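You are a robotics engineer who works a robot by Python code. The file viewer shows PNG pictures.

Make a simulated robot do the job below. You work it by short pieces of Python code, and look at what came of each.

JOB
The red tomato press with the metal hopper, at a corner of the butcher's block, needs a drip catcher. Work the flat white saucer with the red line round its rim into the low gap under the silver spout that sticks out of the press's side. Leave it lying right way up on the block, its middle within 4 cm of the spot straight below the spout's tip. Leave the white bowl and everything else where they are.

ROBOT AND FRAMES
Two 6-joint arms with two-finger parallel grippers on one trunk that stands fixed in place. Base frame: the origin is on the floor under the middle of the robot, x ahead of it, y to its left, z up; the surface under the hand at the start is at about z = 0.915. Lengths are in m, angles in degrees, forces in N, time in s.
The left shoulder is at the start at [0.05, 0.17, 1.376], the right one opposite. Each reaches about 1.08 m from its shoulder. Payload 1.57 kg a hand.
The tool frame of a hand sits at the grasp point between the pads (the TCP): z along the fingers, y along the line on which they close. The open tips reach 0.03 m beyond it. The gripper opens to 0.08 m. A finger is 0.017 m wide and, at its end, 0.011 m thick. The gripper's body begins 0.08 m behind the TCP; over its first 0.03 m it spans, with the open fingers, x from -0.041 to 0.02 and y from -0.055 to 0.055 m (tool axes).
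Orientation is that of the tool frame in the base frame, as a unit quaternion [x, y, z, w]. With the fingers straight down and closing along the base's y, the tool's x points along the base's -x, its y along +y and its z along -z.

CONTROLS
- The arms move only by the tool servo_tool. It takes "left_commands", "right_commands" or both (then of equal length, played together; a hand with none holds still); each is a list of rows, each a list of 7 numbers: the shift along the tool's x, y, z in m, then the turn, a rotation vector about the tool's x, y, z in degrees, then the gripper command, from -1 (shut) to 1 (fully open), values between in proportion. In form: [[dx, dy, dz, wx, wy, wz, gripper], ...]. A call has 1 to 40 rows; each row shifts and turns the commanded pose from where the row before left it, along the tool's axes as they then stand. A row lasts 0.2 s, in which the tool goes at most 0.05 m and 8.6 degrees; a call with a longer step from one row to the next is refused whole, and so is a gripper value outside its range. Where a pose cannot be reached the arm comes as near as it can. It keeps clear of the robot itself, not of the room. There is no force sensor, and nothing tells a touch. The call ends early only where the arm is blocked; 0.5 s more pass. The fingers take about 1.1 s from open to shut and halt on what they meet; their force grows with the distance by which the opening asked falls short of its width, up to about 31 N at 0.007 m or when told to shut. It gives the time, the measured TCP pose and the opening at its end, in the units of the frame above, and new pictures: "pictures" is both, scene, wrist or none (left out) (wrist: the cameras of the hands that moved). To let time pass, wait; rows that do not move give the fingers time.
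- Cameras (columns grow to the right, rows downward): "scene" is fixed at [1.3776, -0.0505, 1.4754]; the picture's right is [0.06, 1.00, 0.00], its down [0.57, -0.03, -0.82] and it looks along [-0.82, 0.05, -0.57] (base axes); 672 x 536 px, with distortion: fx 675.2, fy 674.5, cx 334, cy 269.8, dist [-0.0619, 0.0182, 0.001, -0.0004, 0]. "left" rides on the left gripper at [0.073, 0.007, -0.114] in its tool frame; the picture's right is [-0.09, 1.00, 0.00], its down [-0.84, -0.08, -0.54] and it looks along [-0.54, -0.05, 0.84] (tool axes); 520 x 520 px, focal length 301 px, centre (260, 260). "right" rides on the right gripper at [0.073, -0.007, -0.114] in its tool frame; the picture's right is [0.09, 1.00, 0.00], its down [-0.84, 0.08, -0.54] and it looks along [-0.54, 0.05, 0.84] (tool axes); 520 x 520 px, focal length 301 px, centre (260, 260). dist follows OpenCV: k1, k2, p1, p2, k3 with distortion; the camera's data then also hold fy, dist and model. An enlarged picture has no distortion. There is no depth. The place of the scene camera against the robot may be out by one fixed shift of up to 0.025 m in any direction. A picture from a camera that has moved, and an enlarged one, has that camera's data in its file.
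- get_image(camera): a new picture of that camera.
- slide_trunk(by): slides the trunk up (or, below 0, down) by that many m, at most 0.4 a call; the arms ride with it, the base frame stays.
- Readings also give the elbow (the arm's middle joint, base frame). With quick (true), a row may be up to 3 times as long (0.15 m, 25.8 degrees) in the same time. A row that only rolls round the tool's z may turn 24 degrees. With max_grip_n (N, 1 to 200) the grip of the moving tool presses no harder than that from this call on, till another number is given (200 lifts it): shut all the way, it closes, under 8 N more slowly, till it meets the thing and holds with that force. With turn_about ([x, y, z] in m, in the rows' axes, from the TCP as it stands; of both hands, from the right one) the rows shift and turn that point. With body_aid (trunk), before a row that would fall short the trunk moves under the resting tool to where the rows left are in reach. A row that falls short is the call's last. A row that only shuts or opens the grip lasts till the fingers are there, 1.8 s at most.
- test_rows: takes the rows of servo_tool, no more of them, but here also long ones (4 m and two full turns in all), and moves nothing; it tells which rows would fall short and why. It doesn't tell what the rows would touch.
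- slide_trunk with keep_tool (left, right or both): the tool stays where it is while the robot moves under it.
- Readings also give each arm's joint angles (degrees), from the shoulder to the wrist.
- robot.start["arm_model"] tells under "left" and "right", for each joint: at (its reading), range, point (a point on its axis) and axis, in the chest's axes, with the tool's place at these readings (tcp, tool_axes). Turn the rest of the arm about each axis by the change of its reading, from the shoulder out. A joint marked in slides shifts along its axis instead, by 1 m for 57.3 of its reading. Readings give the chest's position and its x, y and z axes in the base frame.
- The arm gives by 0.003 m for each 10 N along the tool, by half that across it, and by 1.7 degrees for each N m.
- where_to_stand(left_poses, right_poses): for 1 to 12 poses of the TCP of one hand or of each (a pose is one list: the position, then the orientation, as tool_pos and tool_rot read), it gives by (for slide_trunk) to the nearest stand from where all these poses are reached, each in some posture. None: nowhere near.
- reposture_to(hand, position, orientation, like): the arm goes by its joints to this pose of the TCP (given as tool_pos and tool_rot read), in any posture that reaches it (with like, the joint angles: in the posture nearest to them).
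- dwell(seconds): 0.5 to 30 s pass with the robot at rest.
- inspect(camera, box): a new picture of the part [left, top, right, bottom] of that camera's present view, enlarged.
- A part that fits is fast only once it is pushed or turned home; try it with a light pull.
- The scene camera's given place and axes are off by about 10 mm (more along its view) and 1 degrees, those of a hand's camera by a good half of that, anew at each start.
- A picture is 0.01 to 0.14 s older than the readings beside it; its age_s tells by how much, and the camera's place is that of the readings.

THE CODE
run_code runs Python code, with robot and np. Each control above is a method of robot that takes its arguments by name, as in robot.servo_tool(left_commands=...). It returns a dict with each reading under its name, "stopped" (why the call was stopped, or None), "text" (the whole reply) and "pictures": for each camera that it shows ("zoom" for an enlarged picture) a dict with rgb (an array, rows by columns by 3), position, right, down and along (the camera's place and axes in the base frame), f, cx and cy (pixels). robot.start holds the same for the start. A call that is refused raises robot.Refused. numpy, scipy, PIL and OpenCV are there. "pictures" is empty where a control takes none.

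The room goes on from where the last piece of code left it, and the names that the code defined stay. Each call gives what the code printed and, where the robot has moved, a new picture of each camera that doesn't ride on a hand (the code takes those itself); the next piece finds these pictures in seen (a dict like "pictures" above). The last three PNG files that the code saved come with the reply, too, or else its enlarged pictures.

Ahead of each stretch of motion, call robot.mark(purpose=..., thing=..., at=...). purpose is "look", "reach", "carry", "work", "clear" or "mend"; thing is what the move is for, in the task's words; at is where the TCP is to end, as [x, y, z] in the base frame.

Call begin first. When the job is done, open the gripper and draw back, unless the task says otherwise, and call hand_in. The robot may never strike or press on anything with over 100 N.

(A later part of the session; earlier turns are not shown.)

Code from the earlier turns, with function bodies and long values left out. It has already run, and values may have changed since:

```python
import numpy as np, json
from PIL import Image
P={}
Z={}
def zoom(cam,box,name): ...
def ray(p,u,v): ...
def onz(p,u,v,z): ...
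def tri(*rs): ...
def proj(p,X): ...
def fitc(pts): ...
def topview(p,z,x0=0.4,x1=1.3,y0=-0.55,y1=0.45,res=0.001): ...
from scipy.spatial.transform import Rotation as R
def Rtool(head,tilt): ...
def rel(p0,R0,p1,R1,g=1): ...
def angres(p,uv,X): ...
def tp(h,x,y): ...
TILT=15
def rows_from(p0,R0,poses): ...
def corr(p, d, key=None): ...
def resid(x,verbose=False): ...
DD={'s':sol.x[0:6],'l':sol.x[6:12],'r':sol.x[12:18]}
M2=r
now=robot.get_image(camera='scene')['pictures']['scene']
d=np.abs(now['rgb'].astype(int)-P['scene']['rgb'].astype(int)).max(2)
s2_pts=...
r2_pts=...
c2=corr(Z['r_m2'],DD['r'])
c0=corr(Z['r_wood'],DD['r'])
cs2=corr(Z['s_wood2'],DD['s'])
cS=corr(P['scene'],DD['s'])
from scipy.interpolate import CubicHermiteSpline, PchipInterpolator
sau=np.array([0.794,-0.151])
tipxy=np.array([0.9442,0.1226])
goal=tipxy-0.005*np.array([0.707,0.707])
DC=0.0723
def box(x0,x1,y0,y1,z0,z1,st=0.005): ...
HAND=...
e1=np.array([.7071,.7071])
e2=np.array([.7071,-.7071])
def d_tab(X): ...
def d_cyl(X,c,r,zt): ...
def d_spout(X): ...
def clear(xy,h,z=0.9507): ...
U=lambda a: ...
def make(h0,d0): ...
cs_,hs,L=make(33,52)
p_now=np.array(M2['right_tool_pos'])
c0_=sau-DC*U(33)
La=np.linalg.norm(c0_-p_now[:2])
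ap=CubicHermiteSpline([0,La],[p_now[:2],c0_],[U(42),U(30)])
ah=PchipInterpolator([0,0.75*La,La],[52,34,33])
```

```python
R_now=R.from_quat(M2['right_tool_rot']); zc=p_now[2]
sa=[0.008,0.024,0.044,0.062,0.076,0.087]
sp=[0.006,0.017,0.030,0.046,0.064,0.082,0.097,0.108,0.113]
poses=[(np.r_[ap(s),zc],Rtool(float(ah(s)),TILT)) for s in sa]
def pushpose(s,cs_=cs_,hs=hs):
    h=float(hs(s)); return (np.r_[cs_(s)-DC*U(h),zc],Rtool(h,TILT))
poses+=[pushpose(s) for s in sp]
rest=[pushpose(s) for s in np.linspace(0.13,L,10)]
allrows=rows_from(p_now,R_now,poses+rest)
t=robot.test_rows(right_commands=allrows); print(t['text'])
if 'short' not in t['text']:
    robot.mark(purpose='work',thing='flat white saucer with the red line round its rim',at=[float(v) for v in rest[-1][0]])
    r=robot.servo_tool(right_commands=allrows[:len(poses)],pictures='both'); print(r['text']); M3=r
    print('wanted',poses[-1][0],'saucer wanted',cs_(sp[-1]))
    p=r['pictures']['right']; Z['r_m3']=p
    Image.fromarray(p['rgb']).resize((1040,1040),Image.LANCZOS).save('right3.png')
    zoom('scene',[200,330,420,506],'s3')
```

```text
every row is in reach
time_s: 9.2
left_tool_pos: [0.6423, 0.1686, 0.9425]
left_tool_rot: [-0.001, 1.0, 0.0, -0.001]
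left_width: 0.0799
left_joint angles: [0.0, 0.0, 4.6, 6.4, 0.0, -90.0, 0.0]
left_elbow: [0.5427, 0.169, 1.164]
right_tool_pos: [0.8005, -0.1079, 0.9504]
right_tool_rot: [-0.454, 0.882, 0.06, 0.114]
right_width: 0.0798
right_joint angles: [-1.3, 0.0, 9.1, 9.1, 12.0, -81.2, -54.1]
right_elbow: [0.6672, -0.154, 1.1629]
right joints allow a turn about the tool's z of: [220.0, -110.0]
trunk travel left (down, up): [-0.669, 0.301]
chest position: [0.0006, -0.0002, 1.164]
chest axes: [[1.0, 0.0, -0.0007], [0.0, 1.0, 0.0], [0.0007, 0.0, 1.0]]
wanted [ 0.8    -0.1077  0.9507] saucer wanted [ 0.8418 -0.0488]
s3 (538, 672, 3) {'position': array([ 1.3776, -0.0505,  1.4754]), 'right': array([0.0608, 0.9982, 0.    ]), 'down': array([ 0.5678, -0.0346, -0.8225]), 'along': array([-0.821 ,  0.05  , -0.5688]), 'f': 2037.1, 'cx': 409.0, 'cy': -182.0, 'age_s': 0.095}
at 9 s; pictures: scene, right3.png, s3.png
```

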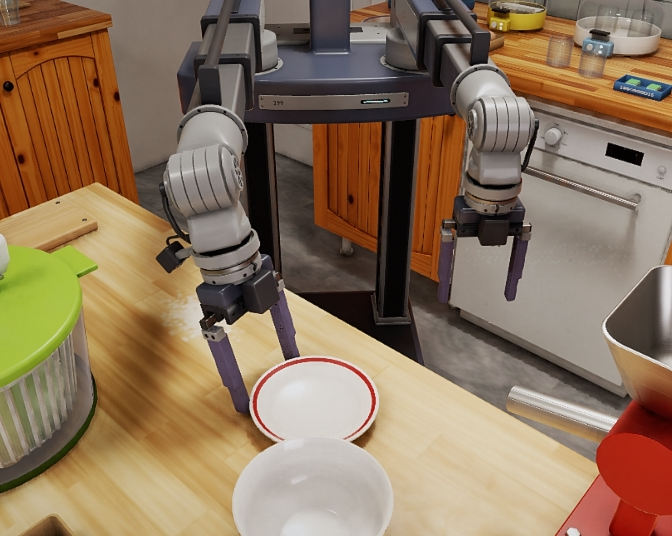

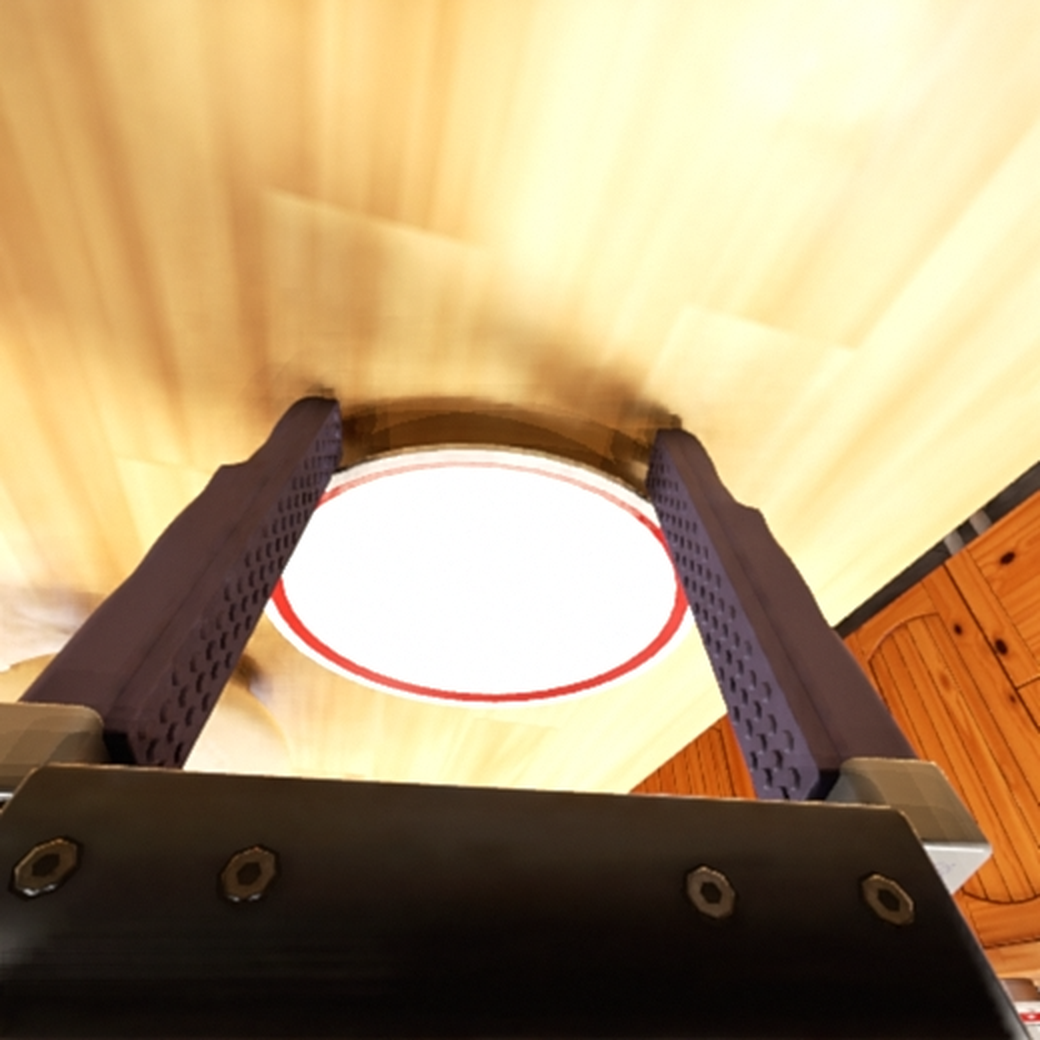

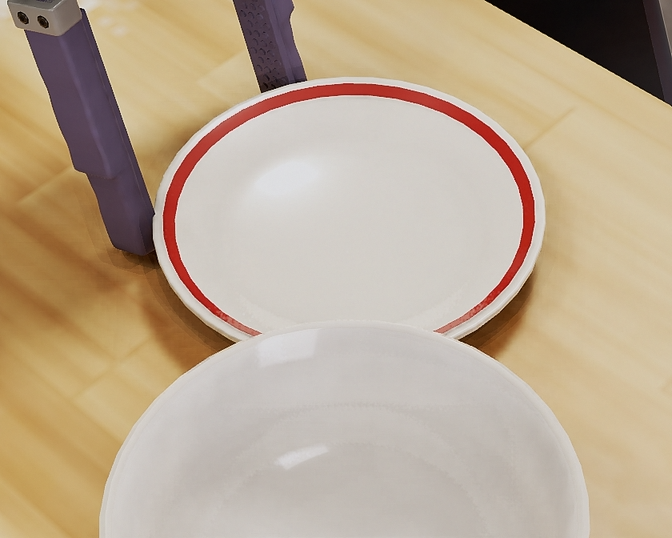

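```python
s3_pts=[(153,225),(163,178),(205,125),(270,91),(350,77),(420,86),(480,113),(525,157),(546,215),(535,268),(495,318),(165,275),(200,318)]
c=corr(Z['s3'],DD['s']); f3=fitc([onz(c,*q,0.932) for q in s3_pts]); print(f3)
err=f3[0][:2]-cs_(sp[-1]); print('err',err)
if np.linalg.norm(err)<0.008:
    steps=np.array([0.006,0.013,0.019,0.022,0.023,0.023,0.022,0.020,0.017,0.013,0.009,0.005,0.002]); steps*= (L-sp[-1])/steps.sum()
    poses4=[pushpose(s) for s in sp[-1]+np.cumsum(steps)]
    rows=rows_from(np.r_[M3['right_tool_pos'][:2],zc],R.from_quat(M3['right_tool_rot']),poses4)
    t=robot.test_rows(right_commands=rows); print(t['text'])
    if 'short' not in t['text']:
        r=robot.servo_tool(right_commands=rows,pictures='both'); print(r['text']); M4=r
        print('wanted',poses4[-1][0])
        p=r['pictures']['right']; Z['r_m4']=p
        Image.fromarray(p['rgb']).resize((1040,1040),Image.LANCZOS).save('right4.png')
        zoom('scene',[380,340,625,536],'s4')
```

```text
(array([ 0.8415, -0.0532,  0.0704]), np.float64(0.0009422208716834829))
err [-0.0002 -0.0044]
every row is in reach
time_s: 12.1
left_tool_pos: [0.6423, 0.1688, 0.9424]
left_tool_rot: [-0.001, 1.0, 0.0, -0.001]
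left_width: 0.0799
left_joint angles: [0.0, 0.0, 4.6, 6.4, 0.0, -90.0, 0.0]
left_elbow: [0.5427, 0.169, 1.164]
right_tool_pos: [0.894, 0.0645, 0.9507]
right_tool_rot: [-0.423, 0.897, 0.054, 0.119]
right_width: 0.0798
right_joint angles: [-13.3, 0.0, 12.3, 12.3, 9.0, -78.0, -38.1]
right_elbow: [0.7588, -0.0031, 1.1647]
right joints allow a turn about the tool's z of: [210.0, -130.0]
trunk travel left (down, up): [-0.669, 0.301]
chest position: [0.0007, 0.0001, 1.164]
chest axes: [[1.0, 0.0, -0.0007], [0.0, 1.0, -0.0003], [0.0007, 0.0003, 1.0]]
wanted [0.8942 0.0637 0.9507]
s4 (538, 672, 3) {'position': array([ 1.3776, -0.0505,  1.4754]), 'right': array([0.0608, 0.9982, 0.    ]), 'down': array([ 0.5678, -0.0346, -0.8225]), 'along': array([-0.821 ,  0.05  , -0.5688]), 'f': 1804.2, 'cx': -122.2, 'cy': -187.9, 'age_s': 0.095}
at 12 s; pictures: scene, right4.png, s4.png
```

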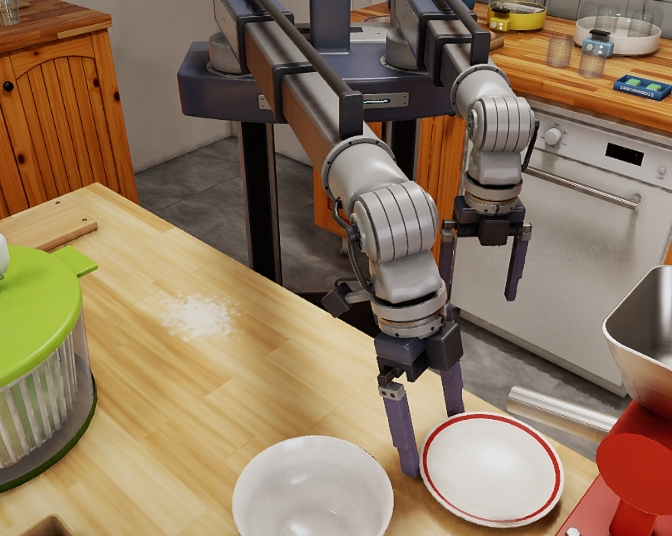

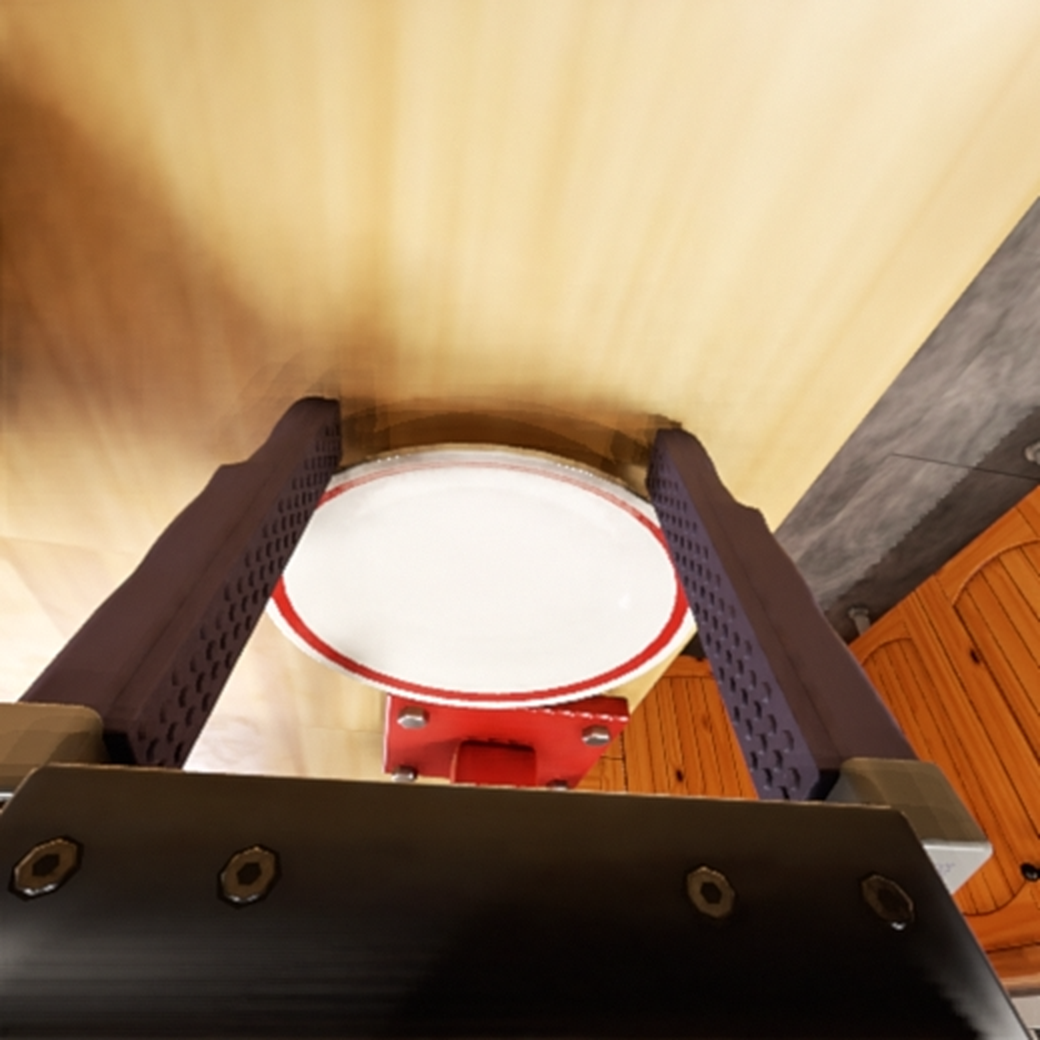

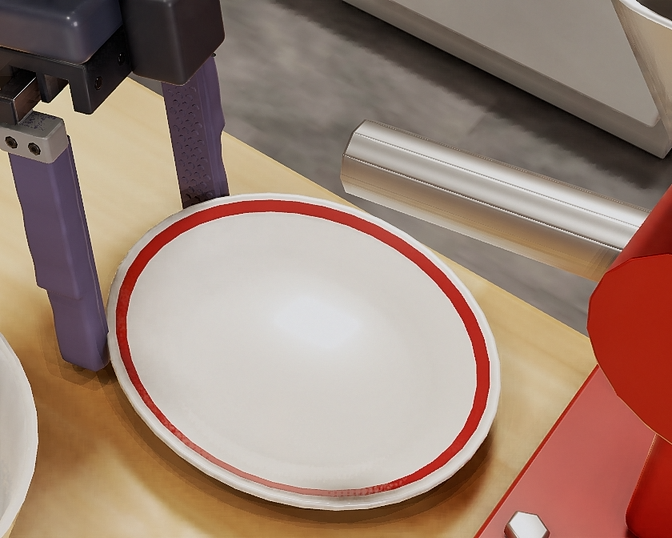

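```python
s4_pts=[(107,315),(118,268),(155,225),(210,199),(270,193),(340,204),(410,235),(465,285),(495,340),(500,390),(483,440),(440,483),(380,505),(320,509),(250,494),(185,458),(135,408),(112,362)]
c=corr(Z['s4'],DD['s']); f4=fitc([onz(c,*q,0.932) for q in s4_pts]); print(f4)
off=np.linalg.norm(f4[0][:2]-tipxy); print('off the spot by',off)
if off<0.02:
    p4=np.array(M4['right_tool_pos']); R4=R.from_quat(M4['right_tool_rot'])
    back=[(np.r_[p4[:2]-s*U(44),p4[2]],R4) for s in (0.006,0.02,0.04,0.058,0.068,0.07)]
    robot.mark(purpose='clear',thing='flat white saucer with the red line round its rim',at=[float(back[-1][0][0]),float(back[-1][0][1]),1.11])
    r=robot.servo_tool(right_commands=rows_from(p4,R4,back)); print(r['stopped'],r['right_tool_pos'])
    if r['stopped'] is None:
        r=robot.slide_trunk(by=0.16); print(r['text']); M5=r
    for cam in ('right','left'):
        p=robot.get_image(camera=cam)['pictures'][cam]; Z[cam[0]+'_m5']=p
        Image.fromarray(p['rgb']).resize((1040,1040),Image.LANCZOS).save(f'{cam}5.png')
    zoom('scene',[380,340,625,536],'s5')
```

```text
(array([0.9391, 0.1172, 0.0705]), np.float64(0.0007927665837822173))
off the spot by 0.0074316918006413265
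None [0.8421, 0.015, 0.9502]
time_s: 16.1
left_tool_pos: [0.6424, 0.1702, 1.103]
left_tool_rot: [-0.001, 1.0, 0.0, -0.001]
left_width: 0.0799
left_joint angles: [-0.1, 0.0, 4.6, 6.4, 0.0, -90.0, 0.1]
left_elbow: [0.5408, 0.1724, 1.3242]
right_tool_pos: [0.8428, 0.0161, 1.1101]
right_tool_rot: [-0.419, 0.899, 0.053, 0.118]
right_width: 0.0798
right_joint angles: [-10.7, 0.0, 10.6, 10.6, 9.4, -78.3, -40.2]
right_elbow: [0.7064, -0.046, 1.3244]
trunk travel left (down, up): [-0.829, 0.141]
chest position: [0.0007, -0.0001, 1.3234]
chest axes: [[1.0, 0.0, -0.0008], [0.0, 1.0, -0.0002], [0.0008, 0.0002, 1.0]]
s5 (538, 672, 3) {'position': array([ 1.3776, -0.0505,  1.4754]), 'right': array([0.0608, 0.9982, 0.    ]), 'down': array([ 0.5678, -0.0346, -0.8225]), 'along': array([-0.821 ,  0.05  , -0.5688]), 'f': 1804.2, 'cx': -122.2, 'cy': -187.9, 'age_s': 0.101}
at 16 s; pictures: scene, right5.png, left5.png, s5.png
```

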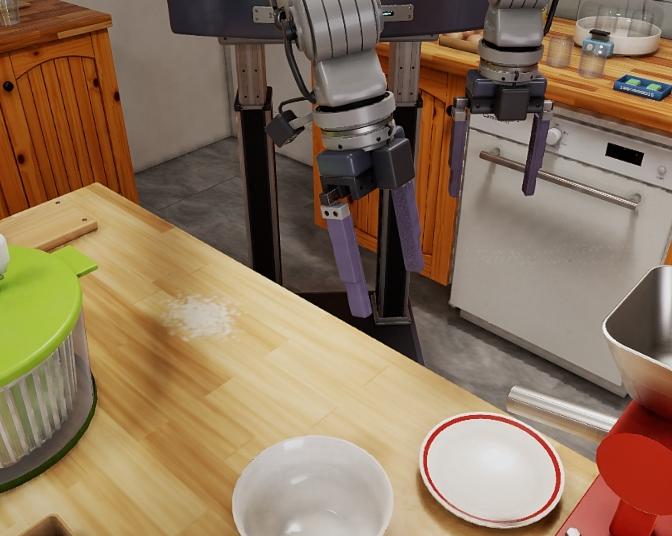

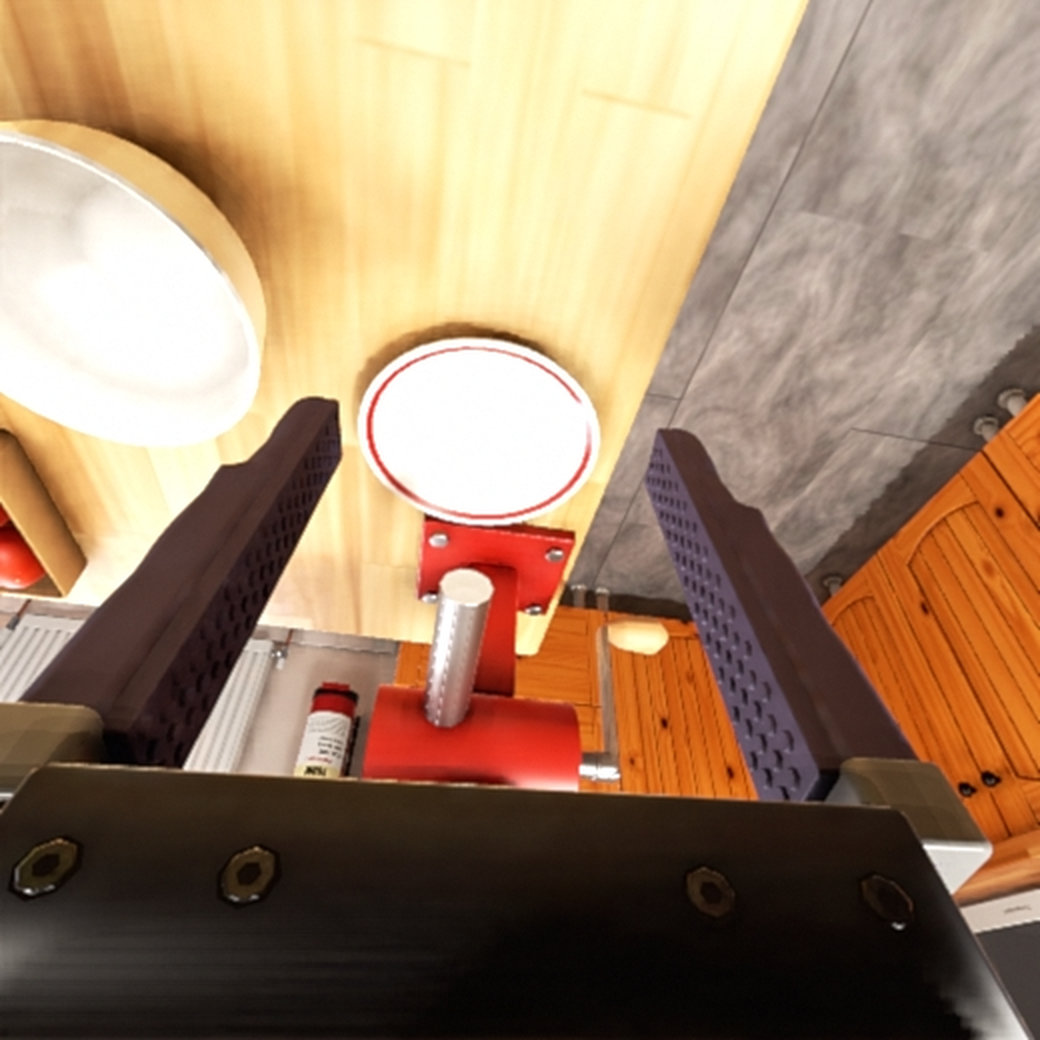

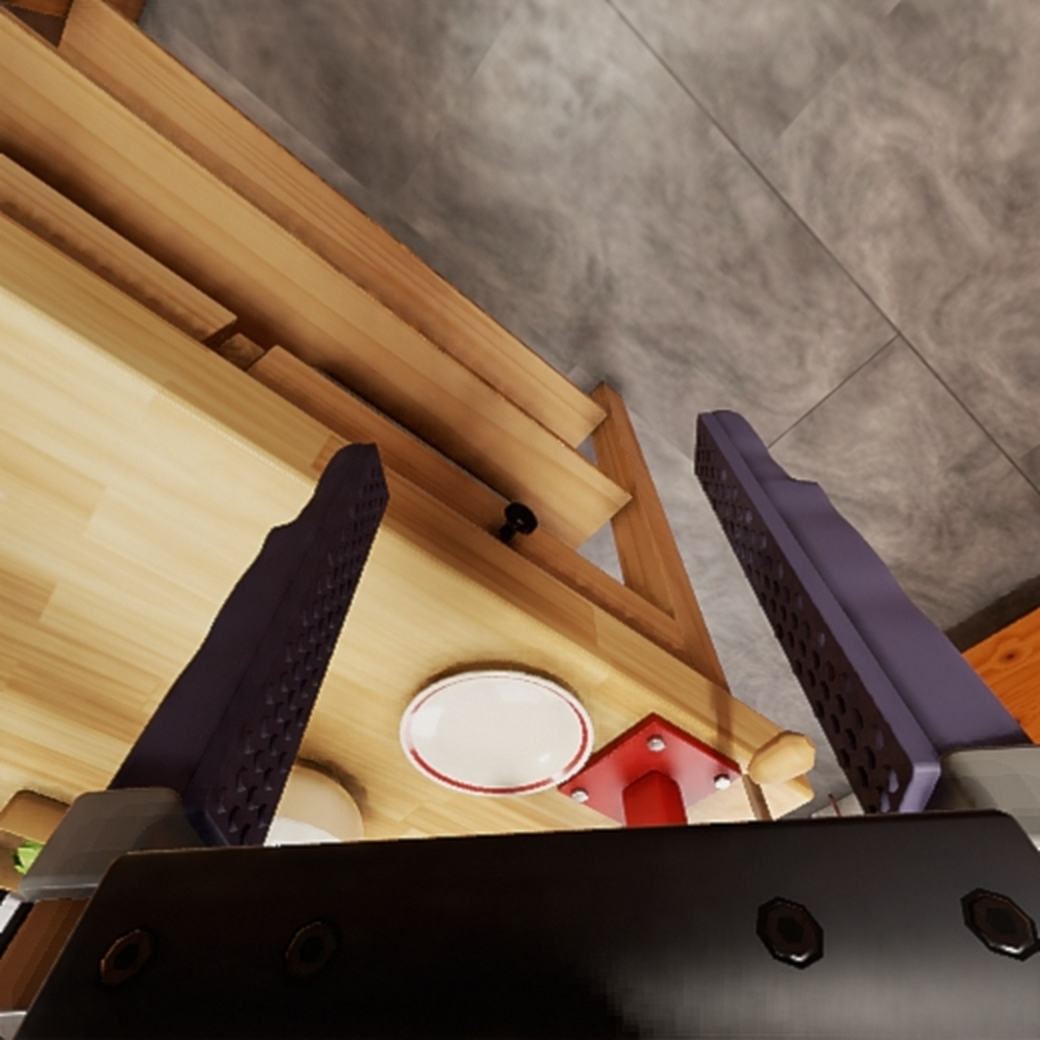

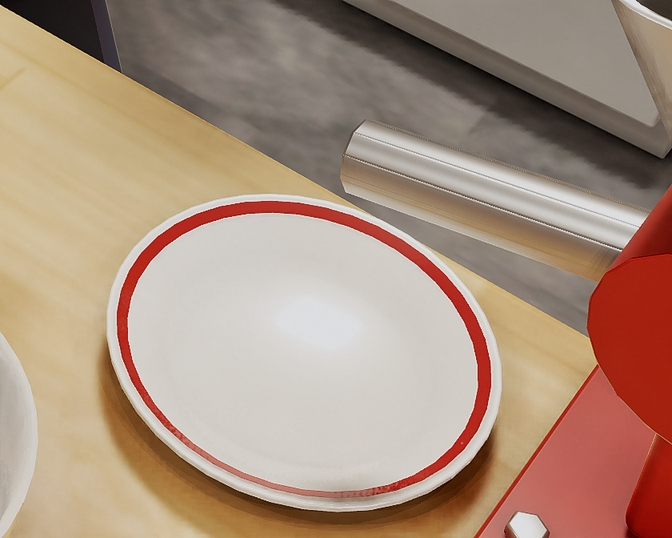

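```python
cr=corr(Z['r_m5'],DD['r']); cl=corr(Z['l_m5'],DD['l']); c5=corr(Z['s5'],DD['s'])
tipf,e=tri(ray(cr,466/2,587/2),ray(c5,351,157),ray(corr(Z['l_spout'],DD['l']),75,224)); print('tip',tipf,np.array(e))
fr=fitc([onz(cr,u/2,v/2,0.932) for u,v in [(358,425),(380,372),(430,343),(475,338),(540,355),(585,392),(600,437),(580,487),(535,516),(485,525),(425,512),(378,476)]])
fl=fitc([onz(cl,u/2,v/2,0.932) for u,v in [(401,733),(420,692),(460,673),(500,670),(550,681),(585,708),(594,738),(575,773),(540,791),(500,795),(450,787),(415,765)]])
for f in (fr,fl): print(f,'off',np.linalg.norm(f[0][:2]-tipf[:2]))
```

```text
tip [0.9449 0.1225 1.0296] [0.0013 0.0021 0.0013]
(array([0.9413, 0.118 , 0.0711]), np.float64(0.0006341620257247493)) off 0.0057668795203551625
(array([0.9393, 0.1169, 0.0708]), np.float64(0.0011303151216900537)) off 0.007932634145894204
at 16 s; pictures: none, as the robot has not moved
```

Request:
hand_in()

```text
Handed in.
```

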